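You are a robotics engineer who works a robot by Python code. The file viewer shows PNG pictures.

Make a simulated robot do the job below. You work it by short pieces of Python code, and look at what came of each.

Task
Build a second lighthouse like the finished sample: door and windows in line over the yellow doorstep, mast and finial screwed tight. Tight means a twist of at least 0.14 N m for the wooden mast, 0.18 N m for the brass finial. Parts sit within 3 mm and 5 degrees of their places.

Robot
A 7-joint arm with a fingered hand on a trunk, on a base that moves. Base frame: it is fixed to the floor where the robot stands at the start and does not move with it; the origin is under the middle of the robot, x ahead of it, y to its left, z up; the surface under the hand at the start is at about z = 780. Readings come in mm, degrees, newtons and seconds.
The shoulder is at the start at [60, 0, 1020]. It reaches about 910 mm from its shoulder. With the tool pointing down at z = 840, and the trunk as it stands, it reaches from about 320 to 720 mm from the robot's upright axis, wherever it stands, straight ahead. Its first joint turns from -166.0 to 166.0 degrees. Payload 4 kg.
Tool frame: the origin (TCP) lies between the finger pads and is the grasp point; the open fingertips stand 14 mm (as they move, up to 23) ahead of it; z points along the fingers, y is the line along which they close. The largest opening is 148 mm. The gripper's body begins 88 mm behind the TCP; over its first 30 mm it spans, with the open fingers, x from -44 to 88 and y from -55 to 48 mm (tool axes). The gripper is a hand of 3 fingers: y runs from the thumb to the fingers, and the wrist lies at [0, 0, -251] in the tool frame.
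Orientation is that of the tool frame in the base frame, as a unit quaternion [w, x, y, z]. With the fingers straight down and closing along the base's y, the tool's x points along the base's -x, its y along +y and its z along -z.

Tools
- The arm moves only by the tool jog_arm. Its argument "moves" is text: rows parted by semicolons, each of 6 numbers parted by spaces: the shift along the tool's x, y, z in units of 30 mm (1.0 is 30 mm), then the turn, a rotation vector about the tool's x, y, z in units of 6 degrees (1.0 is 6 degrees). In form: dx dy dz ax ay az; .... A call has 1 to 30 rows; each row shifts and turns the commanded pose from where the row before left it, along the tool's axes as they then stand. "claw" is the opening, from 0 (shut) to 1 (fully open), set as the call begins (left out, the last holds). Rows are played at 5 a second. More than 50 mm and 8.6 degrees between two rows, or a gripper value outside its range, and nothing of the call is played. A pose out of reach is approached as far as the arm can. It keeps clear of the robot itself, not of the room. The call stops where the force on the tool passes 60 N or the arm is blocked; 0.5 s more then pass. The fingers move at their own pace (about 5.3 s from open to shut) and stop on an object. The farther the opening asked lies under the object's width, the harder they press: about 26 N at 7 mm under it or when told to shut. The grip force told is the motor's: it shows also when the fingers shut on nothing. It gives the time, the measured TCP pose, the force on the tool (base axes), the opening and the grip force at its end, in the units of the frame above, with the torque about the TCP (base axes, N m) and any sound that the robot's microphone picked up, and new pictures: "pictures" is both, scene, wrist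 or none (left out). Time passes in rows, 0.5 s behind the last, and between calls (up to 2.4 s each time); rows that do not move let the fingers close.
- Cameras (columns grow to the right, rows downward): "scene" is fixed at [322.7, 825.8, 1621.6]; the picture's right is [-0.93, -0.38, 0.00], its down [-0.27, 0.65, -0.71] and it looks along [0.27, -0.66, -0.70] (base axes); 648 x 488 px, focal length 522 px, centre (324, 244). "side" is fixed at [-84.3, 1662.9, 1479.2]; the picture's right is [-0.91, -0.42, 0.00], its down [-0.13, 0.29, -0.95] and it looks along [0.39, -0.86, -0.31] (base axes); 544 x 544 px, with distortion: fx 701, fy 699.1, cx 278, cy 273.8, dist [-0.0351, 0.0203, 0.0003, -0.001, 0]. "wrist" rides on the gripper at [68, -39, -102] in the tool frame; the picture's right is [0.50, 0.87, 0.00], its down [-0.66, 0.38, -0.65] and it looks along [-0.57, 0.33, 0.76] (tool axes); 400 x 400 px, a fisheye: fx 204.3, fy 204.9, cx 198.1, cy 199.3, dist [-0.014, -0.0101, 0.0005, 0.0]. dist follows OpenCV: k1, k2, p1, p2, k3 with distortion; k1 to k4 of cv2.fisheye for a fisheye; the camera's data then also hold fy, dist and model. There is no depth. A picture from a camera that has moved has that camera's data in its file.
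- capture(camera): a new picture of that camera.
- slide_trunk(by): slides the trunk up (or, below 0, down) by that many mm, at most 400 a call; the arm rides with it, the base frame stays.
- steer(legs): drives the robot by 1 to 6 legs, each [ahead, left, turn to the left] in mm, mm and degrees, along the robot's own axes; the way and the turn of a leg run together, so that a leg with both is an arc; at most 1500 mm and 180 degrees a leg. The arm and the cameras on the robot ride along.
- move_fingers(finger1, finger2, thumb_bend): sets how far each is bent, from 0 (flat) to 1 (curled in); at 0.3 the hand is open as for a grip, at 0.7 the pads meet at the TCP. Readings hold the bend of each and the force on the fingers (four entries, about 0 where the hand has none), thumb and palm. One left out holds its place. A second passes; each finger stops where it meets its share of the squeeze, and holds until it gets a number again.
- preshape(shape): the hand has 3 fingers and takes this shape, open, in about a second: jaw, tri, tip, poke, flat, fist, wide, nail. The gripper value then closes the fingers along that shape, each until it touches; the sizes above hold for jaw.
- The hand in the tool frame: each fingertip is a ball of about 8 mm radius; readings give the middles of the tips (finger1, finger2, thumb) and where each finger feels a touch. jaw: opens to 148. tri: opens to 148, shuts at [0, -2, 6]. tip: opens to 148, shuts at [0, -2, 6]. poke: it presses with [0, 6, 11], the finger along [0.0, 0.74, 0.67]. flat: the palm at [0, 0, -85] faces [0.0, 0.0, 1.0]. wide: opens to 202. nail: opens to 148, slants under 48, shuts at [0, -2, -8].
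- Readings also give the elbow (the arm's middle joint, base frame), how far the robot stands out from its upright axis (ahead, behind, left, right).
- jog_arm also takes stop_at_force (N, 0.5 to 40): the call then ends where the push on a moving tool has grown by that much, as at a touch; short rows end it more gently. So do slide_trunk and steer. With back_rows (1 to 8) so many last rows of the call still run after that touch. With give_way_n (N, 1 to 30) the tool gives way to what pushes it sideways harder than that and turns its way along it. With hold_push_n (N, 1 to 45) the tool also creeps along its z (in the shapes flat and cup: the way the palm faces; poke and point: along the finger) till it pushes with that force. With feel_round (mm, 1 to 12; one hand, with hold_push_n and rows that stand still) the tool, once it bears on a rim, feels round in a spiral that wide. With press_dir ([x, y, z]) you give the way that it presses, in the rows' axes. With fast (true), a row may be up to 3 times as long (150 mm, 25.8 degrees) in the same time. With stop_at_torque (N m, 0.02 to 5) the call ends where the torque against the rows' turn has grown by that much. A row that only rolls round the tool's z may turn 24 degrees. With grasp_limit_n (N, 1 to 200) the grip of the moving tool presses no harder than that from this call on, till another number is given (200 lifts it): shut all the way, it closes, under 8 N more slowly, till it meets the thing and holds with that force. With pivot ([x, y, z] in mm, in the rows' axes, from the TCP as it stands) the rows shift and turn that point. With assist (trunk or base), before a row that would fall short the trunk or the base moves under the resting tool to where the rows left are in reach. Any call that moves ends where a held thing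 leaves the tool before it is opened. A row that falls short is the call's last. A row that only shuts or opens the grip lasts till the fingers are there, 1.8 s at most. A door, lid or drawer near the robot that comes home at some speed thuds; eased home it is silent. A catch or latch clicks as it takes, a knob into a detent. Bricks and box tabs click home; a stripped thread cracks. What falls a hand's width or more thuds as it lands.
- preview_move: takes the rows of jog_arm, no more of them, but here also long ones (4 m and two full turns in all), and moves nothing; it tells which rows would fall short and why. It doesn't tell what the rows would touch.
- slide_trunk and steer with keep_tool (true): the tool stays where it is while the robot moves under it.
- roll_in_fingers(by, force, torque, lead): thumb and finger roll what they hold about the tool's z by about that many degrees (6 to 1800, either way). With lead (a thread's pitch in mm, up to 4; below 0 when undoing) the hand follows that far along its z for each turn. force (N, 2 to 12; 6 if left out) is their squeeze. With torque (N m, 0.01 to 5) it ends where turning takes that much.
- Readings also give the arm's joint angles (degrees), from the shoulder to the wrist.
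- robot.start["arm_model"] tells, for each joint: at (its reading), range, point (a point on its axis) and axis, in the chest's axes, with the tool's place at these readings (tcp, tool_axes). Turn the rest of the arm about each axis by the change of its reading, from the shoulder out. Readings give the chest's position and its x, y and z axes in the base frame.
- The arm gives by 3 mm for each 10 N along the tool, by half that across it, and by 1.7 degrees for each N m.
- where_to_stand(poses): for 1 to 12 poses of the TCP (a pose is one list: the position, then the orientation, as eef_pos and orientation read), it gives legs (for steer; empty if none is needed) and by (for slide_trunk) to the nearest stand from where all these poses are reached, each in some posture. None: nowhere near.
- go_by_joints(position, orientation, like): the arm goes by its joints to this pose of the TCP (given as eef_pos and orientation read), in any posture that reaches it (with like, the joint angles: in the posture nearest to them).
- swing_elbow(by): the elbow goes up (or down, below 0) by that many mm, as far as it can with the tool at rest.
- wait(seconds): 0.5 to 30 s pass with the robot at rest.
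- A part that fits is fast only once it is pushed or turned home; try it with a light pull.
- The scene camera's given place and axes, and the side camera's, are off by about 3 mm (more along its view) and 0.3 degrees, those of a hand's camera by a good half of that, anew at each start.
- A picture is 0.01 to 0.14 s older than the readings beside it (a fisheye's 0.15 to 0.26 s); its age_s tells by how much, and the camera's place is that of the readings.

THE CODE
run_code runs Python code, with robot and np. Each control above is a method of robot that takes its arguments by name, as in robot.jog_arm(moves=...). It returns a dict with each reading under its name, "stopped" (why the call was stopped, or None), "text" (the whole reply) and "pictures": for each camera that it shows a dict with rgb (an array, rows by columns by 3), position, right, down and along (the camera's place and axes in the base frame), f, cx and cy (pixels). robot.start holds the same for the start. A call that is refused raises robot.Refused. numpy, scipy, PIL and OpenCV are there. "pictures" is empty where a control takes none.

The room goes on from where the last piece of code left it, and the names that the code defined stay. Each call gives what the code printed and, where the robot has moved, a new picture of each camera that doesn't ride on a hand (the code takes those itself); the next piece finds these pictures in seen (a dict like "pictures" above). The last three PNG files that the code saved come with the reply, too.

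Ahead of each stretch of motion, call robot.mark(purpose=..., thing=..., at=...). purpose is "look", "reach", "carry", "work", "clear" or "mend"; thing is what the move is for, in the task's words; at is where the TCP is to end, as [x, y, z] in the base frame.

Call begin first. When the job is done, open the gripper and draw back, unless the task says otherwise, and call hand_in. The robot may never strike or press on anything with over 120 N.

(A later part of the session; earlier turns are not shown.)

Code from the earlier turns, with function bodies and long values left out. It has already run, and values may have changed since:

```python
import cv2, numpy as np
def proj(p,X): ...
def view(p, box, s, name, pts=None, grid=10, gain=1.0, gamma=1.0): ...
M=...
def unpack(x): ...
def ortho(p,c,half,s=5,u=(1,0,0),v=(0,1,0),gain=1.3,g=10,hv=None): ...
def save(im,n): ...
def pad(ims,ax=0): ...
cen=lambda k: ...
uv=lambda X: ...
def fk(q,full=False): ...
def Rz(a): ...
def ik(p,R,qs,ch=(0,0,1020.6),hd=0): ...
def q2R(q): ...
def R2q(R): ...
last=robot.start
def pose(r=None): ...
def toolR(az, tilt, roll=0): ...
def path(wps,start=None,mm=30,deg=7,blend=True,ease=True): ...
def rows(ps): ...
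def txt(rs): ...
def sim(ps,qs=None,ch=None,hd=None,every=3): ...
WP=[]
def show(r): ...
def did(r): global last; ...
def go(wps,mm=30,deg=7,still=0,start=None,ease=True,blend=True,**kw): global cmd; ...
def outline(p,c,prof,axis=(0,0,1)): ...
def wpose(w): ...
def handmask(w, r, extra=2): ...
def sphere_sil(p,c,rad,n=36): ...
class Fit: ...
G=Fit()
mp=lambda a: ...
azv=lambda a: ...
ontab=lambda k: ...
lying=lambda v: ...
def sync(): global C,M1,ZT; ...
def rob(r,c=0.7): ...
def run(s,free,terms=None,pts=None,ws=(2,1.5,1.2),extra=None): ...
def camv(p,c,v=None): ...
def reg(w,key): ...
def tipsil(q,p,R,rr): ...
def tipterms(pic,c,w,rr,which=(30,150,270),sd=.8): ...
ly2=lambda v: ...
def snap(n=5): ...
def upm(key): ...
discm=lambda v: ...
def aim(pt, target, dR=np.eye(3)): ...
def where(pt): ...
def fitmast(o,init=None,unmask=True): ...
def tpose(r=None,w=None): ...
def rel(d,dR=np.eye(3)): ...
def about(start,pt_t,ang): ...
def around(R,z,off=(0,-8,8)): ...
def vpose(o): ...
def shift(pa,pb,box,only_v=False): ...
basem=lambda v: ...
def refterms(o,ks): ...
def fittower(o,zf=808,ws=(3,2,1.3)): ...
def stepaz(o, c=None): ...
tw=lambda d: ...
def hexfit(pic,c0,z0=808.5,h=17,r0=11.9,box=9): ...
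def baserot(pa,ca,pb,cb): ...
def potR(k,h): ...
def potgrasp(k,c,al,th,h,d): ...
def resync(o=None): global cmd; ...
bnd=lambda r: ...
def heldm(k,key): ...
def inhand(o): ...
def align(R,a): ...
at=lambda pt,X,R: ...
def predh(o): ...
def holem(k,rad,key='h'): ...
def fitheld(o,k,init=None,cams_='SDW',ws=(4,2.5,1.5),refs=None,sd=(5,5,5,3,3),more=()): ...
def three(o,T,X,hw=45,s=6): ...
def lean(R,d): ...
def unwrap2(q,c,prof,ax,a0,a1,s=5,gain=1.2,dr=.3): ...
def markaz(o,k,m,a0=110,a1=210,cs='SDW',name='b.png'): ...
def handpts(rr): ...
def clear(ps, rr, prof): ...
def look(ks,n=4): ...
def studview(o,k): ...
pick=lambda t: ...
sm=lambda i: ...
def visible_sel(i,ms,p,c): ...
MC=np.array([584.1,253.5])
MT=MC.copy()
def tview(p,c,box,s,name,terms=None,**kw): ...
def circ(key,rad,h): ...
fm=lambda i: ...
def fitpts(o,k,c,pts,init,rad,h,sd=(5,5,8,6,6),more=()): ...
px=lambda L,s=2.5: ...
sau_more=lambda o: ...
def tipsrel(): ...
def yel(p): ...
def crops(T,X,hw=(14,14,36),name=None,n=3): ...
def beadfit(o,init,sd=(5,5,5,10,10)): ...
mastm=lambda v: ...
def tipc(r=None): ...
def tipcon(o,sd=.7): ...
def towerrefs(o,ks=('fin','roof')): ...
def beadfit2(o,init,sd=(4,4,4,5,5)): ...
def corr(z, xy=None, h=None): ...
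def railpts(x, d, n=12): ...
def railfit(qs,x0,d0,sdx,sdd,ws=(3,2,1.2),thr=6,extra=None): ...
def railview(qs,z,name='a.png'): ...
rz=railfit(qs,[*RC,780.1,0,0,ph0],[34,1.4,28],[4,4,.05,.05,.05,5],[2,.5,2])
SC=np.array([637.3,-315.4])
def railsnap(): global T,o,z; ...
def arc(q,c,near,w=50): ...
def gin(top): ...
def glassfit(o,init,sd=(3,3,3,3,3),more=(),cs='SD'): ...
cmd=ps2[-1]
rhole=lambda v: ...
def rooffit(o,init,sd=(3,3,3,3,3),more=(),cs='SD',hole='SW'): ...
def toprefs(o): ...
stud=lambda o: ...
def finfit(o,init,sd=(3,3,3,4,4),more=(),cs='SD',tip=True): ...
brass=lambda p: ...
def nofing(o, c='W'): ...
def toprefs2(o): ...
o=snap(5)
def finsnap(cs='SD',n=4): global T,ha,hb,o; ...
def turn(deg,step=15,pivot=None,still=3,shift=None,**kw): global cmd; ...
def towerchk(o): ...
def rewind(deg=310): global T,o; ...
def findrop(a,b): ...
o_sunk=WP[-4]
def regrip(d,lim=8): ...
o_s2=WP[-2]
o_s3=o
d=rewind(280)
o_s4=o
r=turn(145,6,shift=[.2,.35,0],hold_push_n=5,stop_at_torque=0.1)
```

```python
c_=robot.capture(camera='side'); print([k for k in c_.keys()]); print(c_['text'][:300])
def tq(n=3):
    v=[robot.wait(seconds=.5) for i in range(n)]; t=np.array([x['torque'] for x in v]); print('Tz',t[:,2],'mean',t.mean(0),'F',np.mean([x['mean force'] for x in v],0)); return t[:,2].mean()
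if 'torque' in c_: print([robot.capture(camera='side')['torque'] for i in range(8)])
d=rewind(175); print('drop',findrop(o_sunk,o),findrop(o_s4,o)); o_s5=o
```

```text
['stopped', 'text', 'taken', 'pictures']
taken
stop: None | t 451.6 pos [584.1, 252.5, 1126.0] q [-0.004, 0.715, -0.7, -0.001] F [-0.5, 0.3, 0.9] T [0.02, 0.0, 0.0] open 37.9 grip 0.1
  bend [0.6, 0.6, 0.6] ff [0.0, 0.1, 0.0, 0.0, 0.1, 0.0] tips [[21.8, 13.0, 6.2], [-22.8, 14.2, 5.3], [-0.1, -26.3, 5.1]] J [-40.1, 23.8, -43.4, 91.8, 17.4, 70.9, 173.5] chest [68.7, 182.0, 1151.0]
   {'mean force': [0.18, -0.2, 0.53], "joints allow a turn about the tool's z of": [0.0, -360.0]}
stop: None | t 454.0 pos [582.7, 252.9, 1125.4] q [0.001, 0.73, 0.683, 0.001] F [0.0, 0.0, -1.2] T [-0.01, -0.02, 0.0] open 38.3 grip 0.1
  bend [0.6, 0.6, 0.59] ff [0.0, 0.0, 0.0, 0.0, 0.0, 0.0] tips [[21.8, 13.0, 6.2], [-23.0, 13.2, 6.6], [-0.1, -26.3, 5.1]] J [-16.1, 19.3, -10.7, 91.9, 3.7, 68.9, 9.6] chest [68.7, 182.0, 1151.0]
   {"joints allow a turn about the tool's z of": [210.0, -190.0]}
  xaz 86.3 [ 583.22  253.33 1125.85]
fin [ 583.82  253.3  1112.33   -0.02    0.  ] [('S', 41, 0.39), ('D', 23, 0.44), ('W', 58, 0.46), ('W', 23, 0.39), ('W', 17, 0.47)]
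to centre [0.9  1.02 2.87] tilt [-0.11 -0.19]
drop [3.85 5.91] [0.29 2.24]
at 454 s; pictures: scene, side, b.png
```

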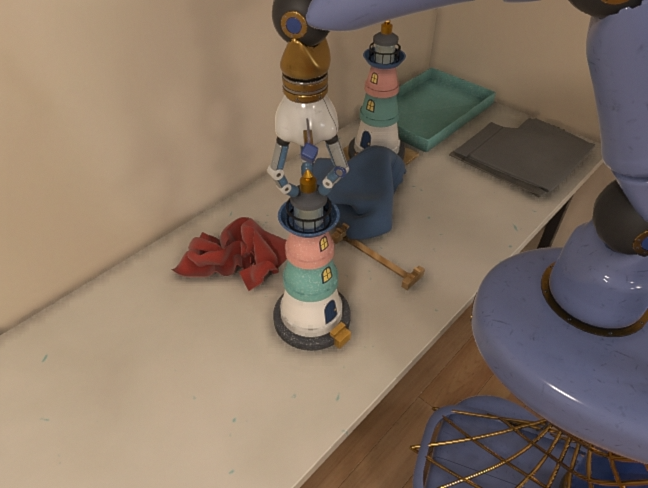

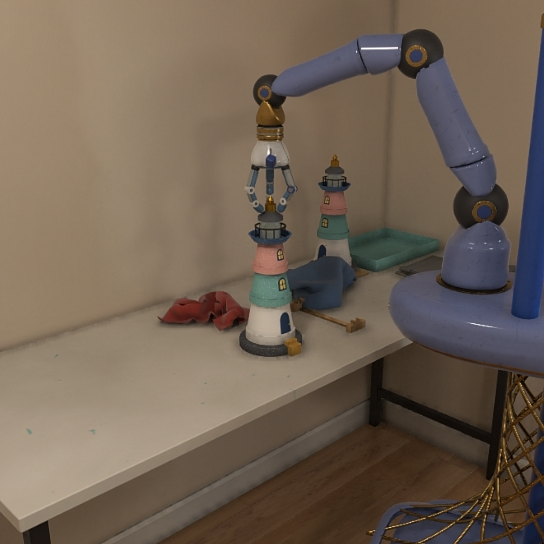

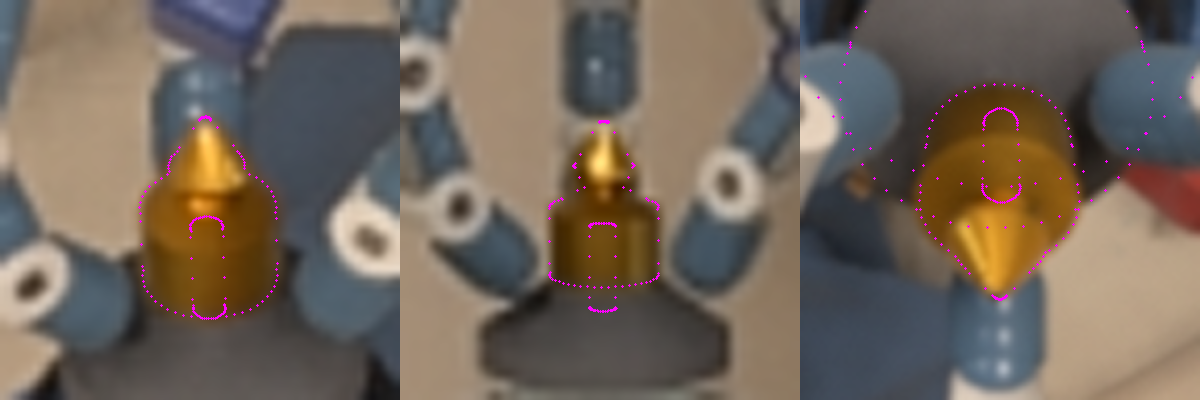

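```python
r=regrip([d[0]*.8,d[1]*.7,d[2]*.95],22)
assert np.hypot(*r['mean force'][:2])<3.5
r=turn(75,3,hold_push_n=11,stop_at_torque=0.22)
tz=tq(3)
finsnap(); towerchk(o)
```

```text
stop: None | t 455.5 pos [585.8, 255.4, 1127.1] q [0.0, 0.731, 0.682, 0.0] F [-0.2, -1.6, -0.5] T [-0.01, -0.04, -0.05] open 21.2 grip 15.5
  bend [0.66, 0.65, 0.64] ff [11.7, 13.4, 0.0, 0.0, 13.6, 0.0] tips [[13.7, 8.7, 5.3], [-14.6, 9.2, 6.2], [0.3, -18.4, 4.0]] J [-16.2, 19.5, -10.7, 91.4, 3.8, 69.4, 9.9] chest [68.8, 182.0, 1151.0]
   {'mean force': [0.22, -0.02, 0.02], 'touch': [[10.5, 4.6, 5.0], [-11.1, 6.8, 4.2], [0.3, -11.9, 4.5]], "joints allow a turn about the tool's z of": [210.0, -190.0]}
stop: stopped in row 19: the torque grew by the amount asked; the commanded pose is now the measured one | t 462.6 pos [584.8, 253.1, 1125.3] q [0.0, 0.959, 0.283, 0.004] F [-1.6, -2.8, 2.4] T [0.01, 0.04, 0.21] open 22.8 grip 21.7
  bend [0.67, 0.66, 0.63] ff [15.6, 24.6, 0.0, 0.0, 24.1, 0.0] tips [[13.3, 9.0, 5.0], [-13.5, 9.1, 4.8], [0.3, -18.4, 4.0]] J [-22.4, 20.0, -19.0, 91.6, 6.9, 69.1, 60.3] chest [68.6, 181.4, 1151.9]
   {'touch': [[9.9, 5.1, 5.3], [-11.3, 5.0, 5.2], [0.1, -13.6, 5.4]], "joints allow a turn about the tool's z of": [150.0, -250.0], 'stopped in row 19': 'the torque grew by the amount asked; the commanded pose is now the measured one'}
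  xaz 32.9 [ 584.95  253.49 1126.14]
Tz [0.21 0.18 0.16] mean [-0.02  0.02  0.18] F [-0.9  -2.38  2.38]
[ 583.51  253.62 1112.44    0.41    0.47] [0.28 0.36 0.44 0.78 0.99] [ 0.24  0.78  0.85  0.11 -0.03 -0.01] [('S', 28, 0.53), ('D', 15, 0.59), ('W', 42, 0.41), ('W', 24, 0.25), ('W', 18, 0.66)]
in hand: base [-0.12 -1.28 13.79] axis [ 0.02 -0.   -1.  ] axis at palm [  1.53  -1.63 -85.  ]
tip radial, height 16.8 9.0
tip radial, height 17.1 8.7
tip radial, height 17.1 9.9
base rot 0.0 marks [[(158.9, 32.2), (159.1, 32.6)], [(159.5, 24.2), (159.8, 25.2)], [(160.1, 21.0), (159.2, 19.2)]]
at 464 s; pictures: scene, side, b.png, c.png
```

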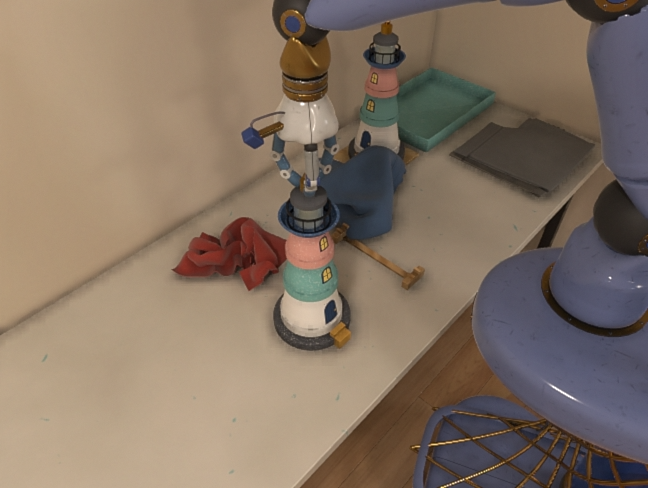

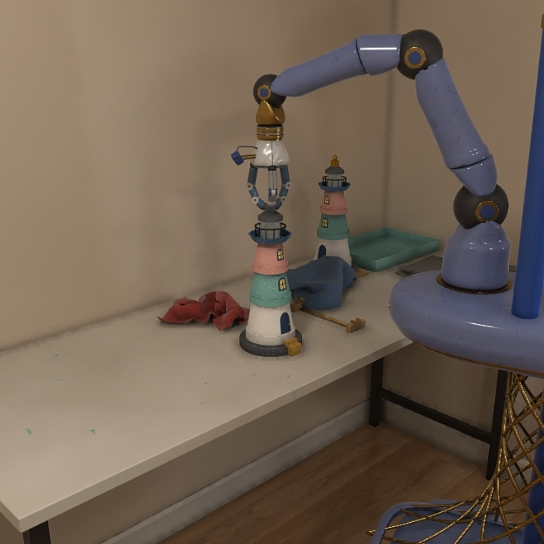

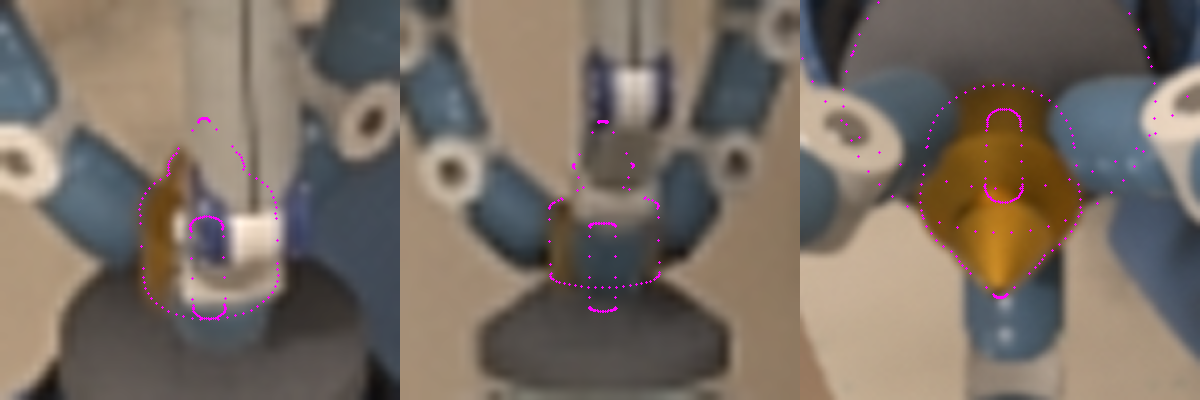

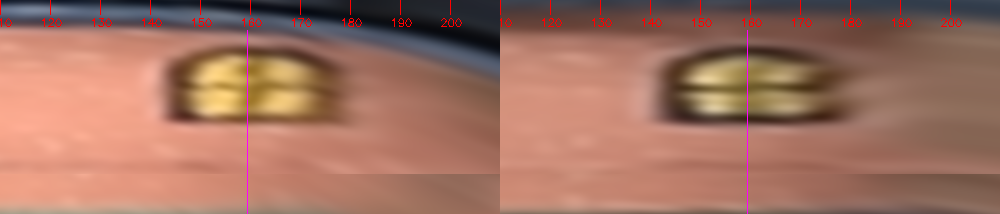

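```python
r=turn(16,2,shift=[-.15,-.35,0],still=0,hold_push_n=8,stop_at_torque=0.12)
tz=tq(3); print(last['text'][-300:])
finsnap(); towerchk(o)
```

```text
stop: None | t 466.4 pos [584.3, 252.7, 1125.0] q [0.0, 0.988, 0.152, 0.005] F [0.8, -4.1, 7.9] T [0.01, 0.05, 0.26] open 22.6 grip 22.1
  bend [0.67, 0.66, 0.63] ff [16.9, 24.1, 0.1, 0.0, 25.0, 0.1] tips [[14.7, 8.5, 4.6], [-13.5, 9.1, 4.8], [0.3, -18.4, 4.0]] J [-24.3, 20.1, -21.5, 92.0, 7.8, 68.8, 75.0] chest [68.4, 181.3, 1152.1]
   {'touch': [[9.7, 4.3, 4.5], [-10.9, 4.9, 5.2], [-0.3, -14.3, 4.3]], "joints allow a turn about the tool's z of": [140.0, -260.0]}
  xaz 17.5 [ 584.26  252.61 1125.74]
Tz [0.27 0.26 0.23] mean [-0.01  0.04  0.25] F [ 0.83 -3.26  7.91]
 a turn about the tool's z of: [140.0, -260.0]
trunk travel left (down, up): [-587.0, 3.0]
robot x, y, heading: [72.3, 181.1, 0.9]
stands out: [596.0, 352.0, 327.0, 299.0]
chest position: [68.4, 181.3, 1152.1]
chest axes: [[0.9998, 0.0208, 0.0003], [-0.0208, 0.9998, 0.0003], [-0.0003, -0.0003, 1.0]]
[ 583.56  253.46 1112.38    0.32    0.41] [0.29 0.37 0.49 0.93 1.14] [ 0.2  -0.07  0.29 -0.02 -0.02 -0.  ] [('S', 25, 0.54), ('D', 15, 0.58), ('W', 36, 0.47), ('W', 24, 0.31), ('W', 19, 0.45)]
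in hand: base [ 0.07 -1.15 13.48] axis [ 0.02 -0.01 -1.  ] axis at palm [  1.73  -1.79 -85.  ]
tip radial, height 17.4 9.1
tip radial, height 17.2 8.4
tip radial, height 17.2 9.6
base rot 0.0 marks [[(158.9, 32.2), (159.1, 32.6)], [(159.5, 24.2), (159.8, 25.2)], [(160.0, 20.8), (159.1, 19.4)]]
at 468 s; pictures: scene, side, b.png, c.png
```

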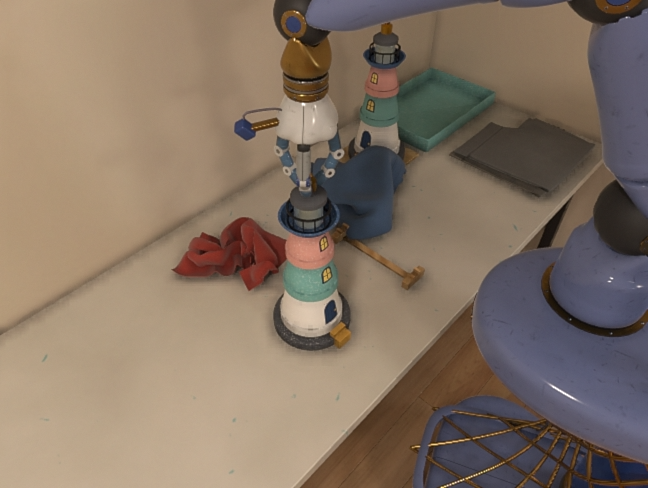

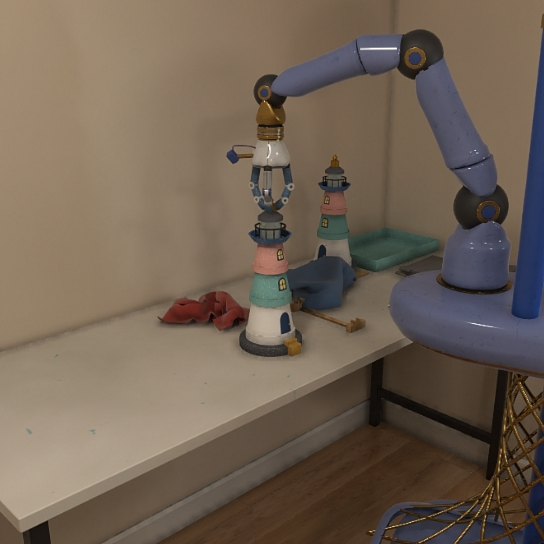

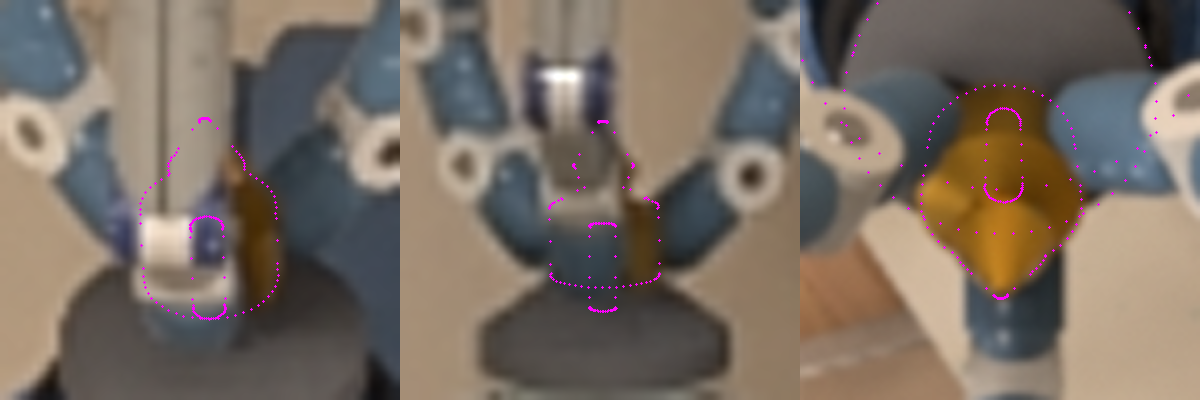

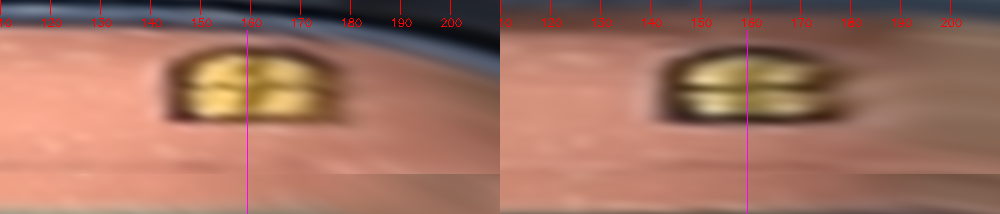

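```python
end=(np.array([470,205,1225.]),cmd[1])
robot.mark(purpose='clear',thing='brass finial',at=end[0].tolist())
r=did(robot.jog_arm(moves='0 0 0 0 0 0',claw=0.3))
r=go([rel([0,0,35]),rel([-12,-5,75]),end],mm=18,still=6,claw=1.0)
o=snap(5)
towerchk(o); print('step',stepaz(o))
Tall=[]
for k,zz in (('white',801),('teal',894.3),('pink',971),('saucer',1042.6),('glass',1048),('roof',1087.2),('fin',1112.2)):
    G.par('f_'+k,np.r_[MC,zz,0,0],[3,3,3,1.5,1.5]); G.par('s_'+k,np.r_[SC,zz+10,0,0],[3,3,3,.2,.2])
    T=[dict(p=o[c],c=c,m=heldm(k,'f_'+k)) for c in 'SD']; G.run(['f_'+k],T,[],ws=(1.5,1.2,1)); Tall+=T
    Ts=[dict(p=WP[12][c],c=c,m=heldm(k,'s_'+k)) for c in 'SD']; G.run(['s_'+k],Ts,[],ws=(1.5,1.2,1))
    print(k,G.v['f_'+k],'sample',G.v['s_'+k][:3]-[0,0,10])
z=railfit([camv(o[c],c) for c in 'SDW'],np.r_[MT,1047.3,0,0,9.6],rz[6:],[3,3,3,3,3,3],[.05,.05,.05])
ims=[]
for c in 'SD':
    q=camv(o[c],c); u=proj(q,[*MC,965])[0].round().astype(int); ims.append(view(q,(u[0]-55,u[1]-105,u[0]+55,u[1]+95),5,None,None,grid=0,gain=1.3))
save(pad(ims,1),'b.png'); view(o['W'],(0,0,400,400),2.5,'a.png',None,grid=0,gain=1.2)
s0=robot.start['pictures']['scene']['rgb']; save(pad([np.asarray(s0,np.uint8),np.asarray(o['S']['rgb']).astype(np.uint8)],1),'c.png')
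```

```text
stop: None | t 470.0 pos [584.4, 252.7, 1125.2] q [0.0, 0.988, 0.157, 0.005] F [0.6, -0.3, 0.7] T [0.02, 0.0, -0.03] open 46.6 grip 0.1
  bend [0.58, 0.58, 0.57] ff [0.0, 0.1, 0.0, 0.0, 0.0, 0.0] tips [[26.2, 15.2, 5.9], [-26.0, 15.1, 5.4], [-0.3, -29.9, 5.0]] J [-24.2, 20.0, -21.4, 92.0, 7.8, 68.9, 74.5] chest [68.8, 181.7, 1152.1]
   {'mean force': [0.02, -0.42, 0.67], "joints allow a turn about the tool's z of": [140.0, -260.0]}
stop: None | t 473.7 pos [470.2, 207.1, 1221.7] q [0.0, 0.989, 0.147, 0.005] F [-0.6, -0.1, -0.4] T [0.0, 0.01, -0.03] open 147.4 grip 0.0
  bend [0.3, 0.3, 0.31] ff [0.1, 0.1, 0.0, 0.0, 0.0, 0.1] tips [[71.0, 41.0, 6.5], [-71.0, 40.8, 5.6], [-0.2, -81.4, 5.9]] J [-25.8, -4.0, -21.6, 103.2, -1.5, 80.0, 78.8] chest [68.7, 181.7, 1152.1]
   {'mean force': [-0.13, 0.04, 0.0], "joints allow a turn about the tool's z of": [90.0, -250.0]}
  err [ 0.2  2.1 -3.3] [-0.06 -0.03 -0.59]
base rot 0.0 marks [[(158.9, 32.2), (159.1, 32.6)], [(159.5, 24.2), (159.8, 25.2)], [(160.0, 20.8), (159.3, 19.8)]]
step [159.9, 159.2]
white [583.99 255.05 803.97  -0.4    0.95] sample [ 636.94 -315.03  802.2 ]
teal [584.36 252.86 894.25  -0.15   0.39] sample [ 637.19 -314.84  894.5 ]
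pink [584.1  253.82 971.89  -0.48   0.51] sample [ 636.51 -312.41  971.82]
saucer [ 584.32  253.37 1042.42   -0.42    0.15] sample [ 637.   -314.42 1042.56]
glass [ 582.46  257.94 1051.74    0.09   -0.31] sample [ 637.21 -315.18 1047.09]
roof [ 582.97  254.35 1087.27   -0.05    0.24] sample [ 636.9  -314.55 1087.14]
fin [ 584.07  252.8  1111.41   -0.31    0.04] sample [ 636.97 -314.78 1111.93]
[ 584.44  252.4  1046.9    -0.05    0.46    9.41   34.5     1.65   28.28] [(95, 0.29), (95, 0.12), (31, 0.62)]
at 474 s; pictures: scene, side, b.png, a.png, c.png
```

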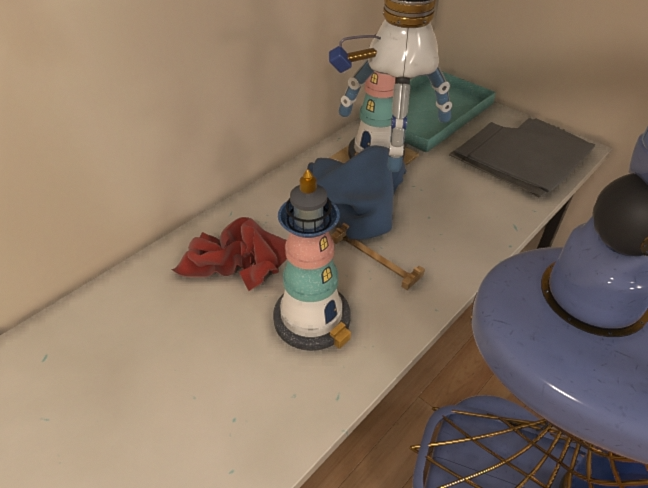

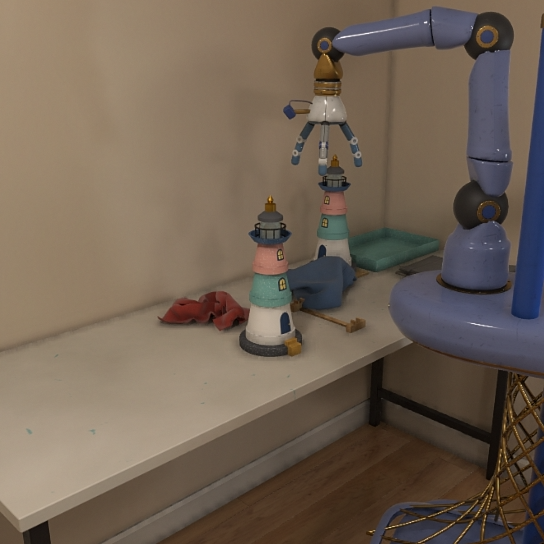

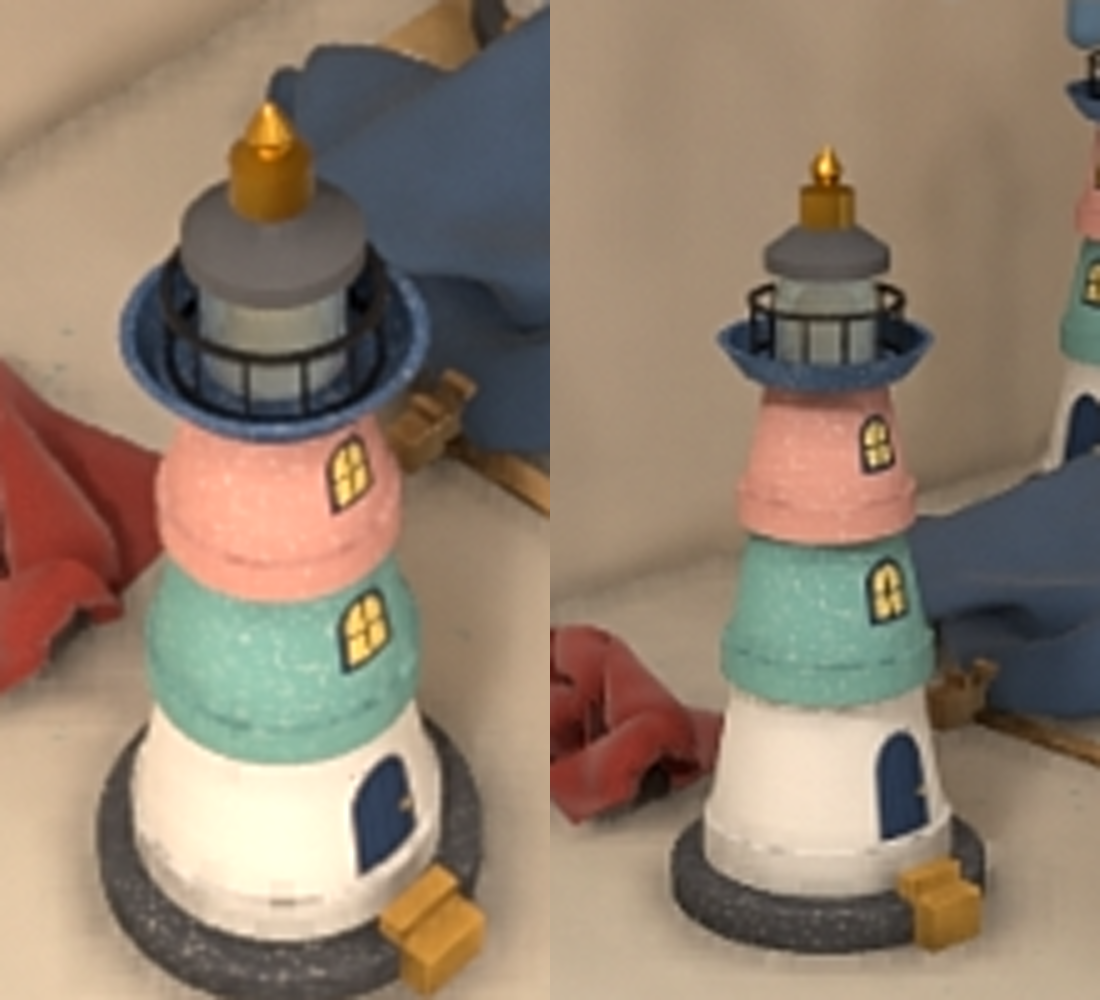

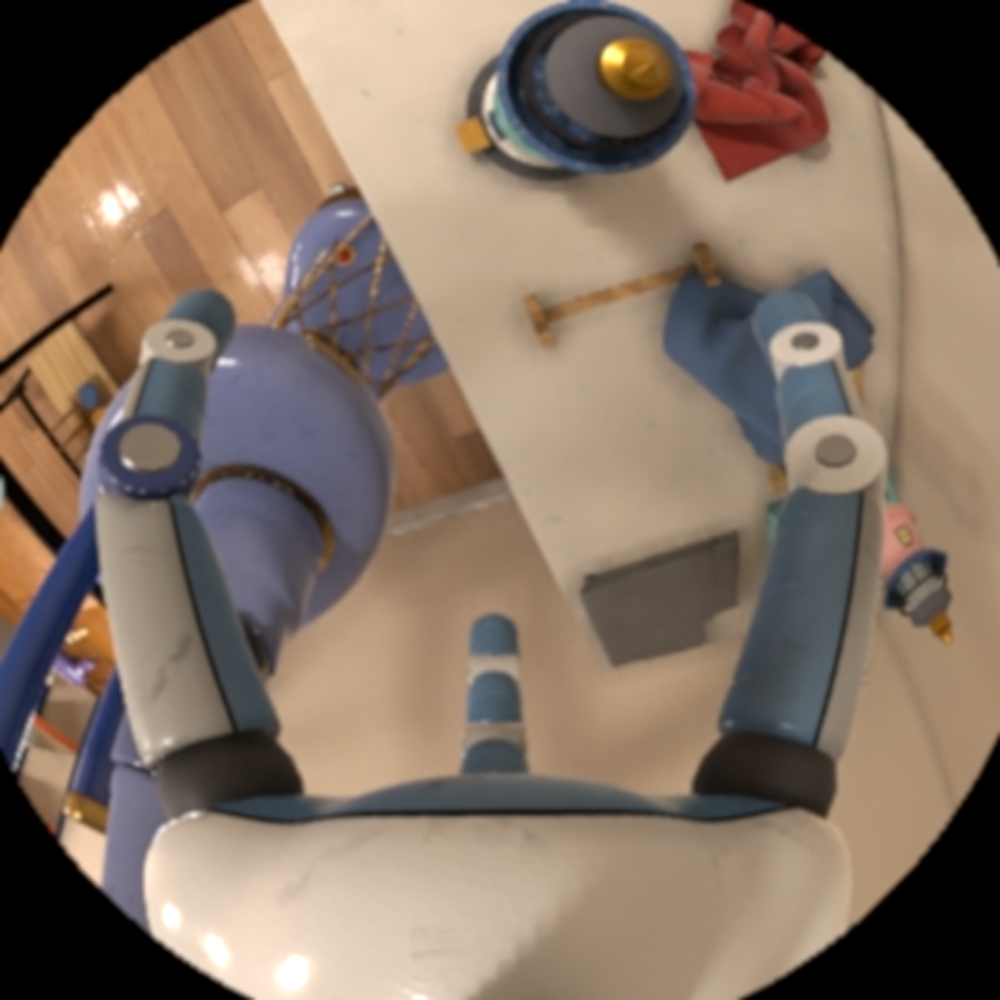

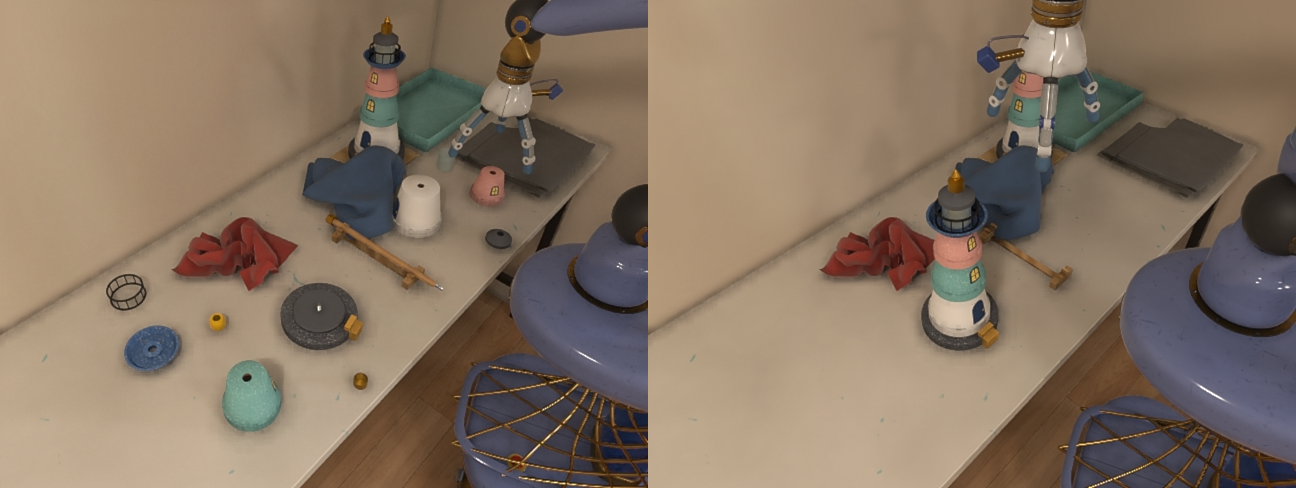

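```python
og=[w for w in WP if abs(w['r']['time_s']-358.5)<.3][0]
for k,zz,lim in (('glass',1047.5,.6),('white',801,None)):
    pr=np.array(M[k][1](G.v[k][2:]),float)
    low=lambda ids,u,nr,pr=pr:np.interp(ids[:,0],np.arange(len(pr)),pr[:,1])<pr[-1,1]*.6
    for w in (og,o):
        G.par('t',np.r_[MC,zz,0,0],[3,3,.2,.1,.1]); T=[dict(p=w[c],c=c,m=heldm(k,'t'),sel=low) for c in 'SD']; G.run(['t'],T,[],ws=(1.5,1.2,1)); print(k,G.v['t'],G.rms)
ims=[]
for w in (og,o):
    q=camv(w['S'],'S'); u=proj(q,[*MC,1070])[0].round().astype(int); ims.append(view(q,(u[0]-34,u[1]-34,u[0]+34,u[1]+34),8,None,[outline(q,[*MC,1047.5],[(22.7,0),(22.7,44)])],grid=0,gain=1.4))
save(pad(ims,1),'a.png')
```

```text
glass [ 584.97  253.01 1047.51   -0.     -0.  ] [('S', 31, 0.38), ('D', 13, 0.34)]
glass [ 584.29  254.05 1047.51   -0.     -0.  ] [('S', 34, 0.36), ('D', 12, 0.26)]
white [584.79 253.44 801.09   0.    -0.01] [('S', 49, 0.42), ('D', 52, 0.29)]
white [584.72 253.45 801.09   0.    -0.01] [('S', 50, 0.42), ('D', 52, 0.29)]
at 474 s; pictures: a.png
```

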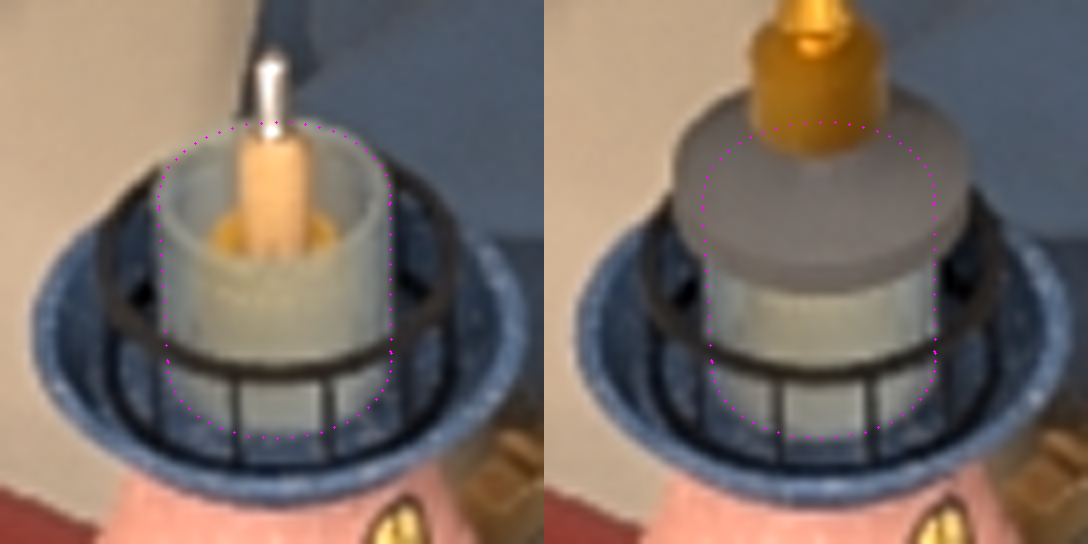

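Request:
hand_in()

```text
Handed in.
```

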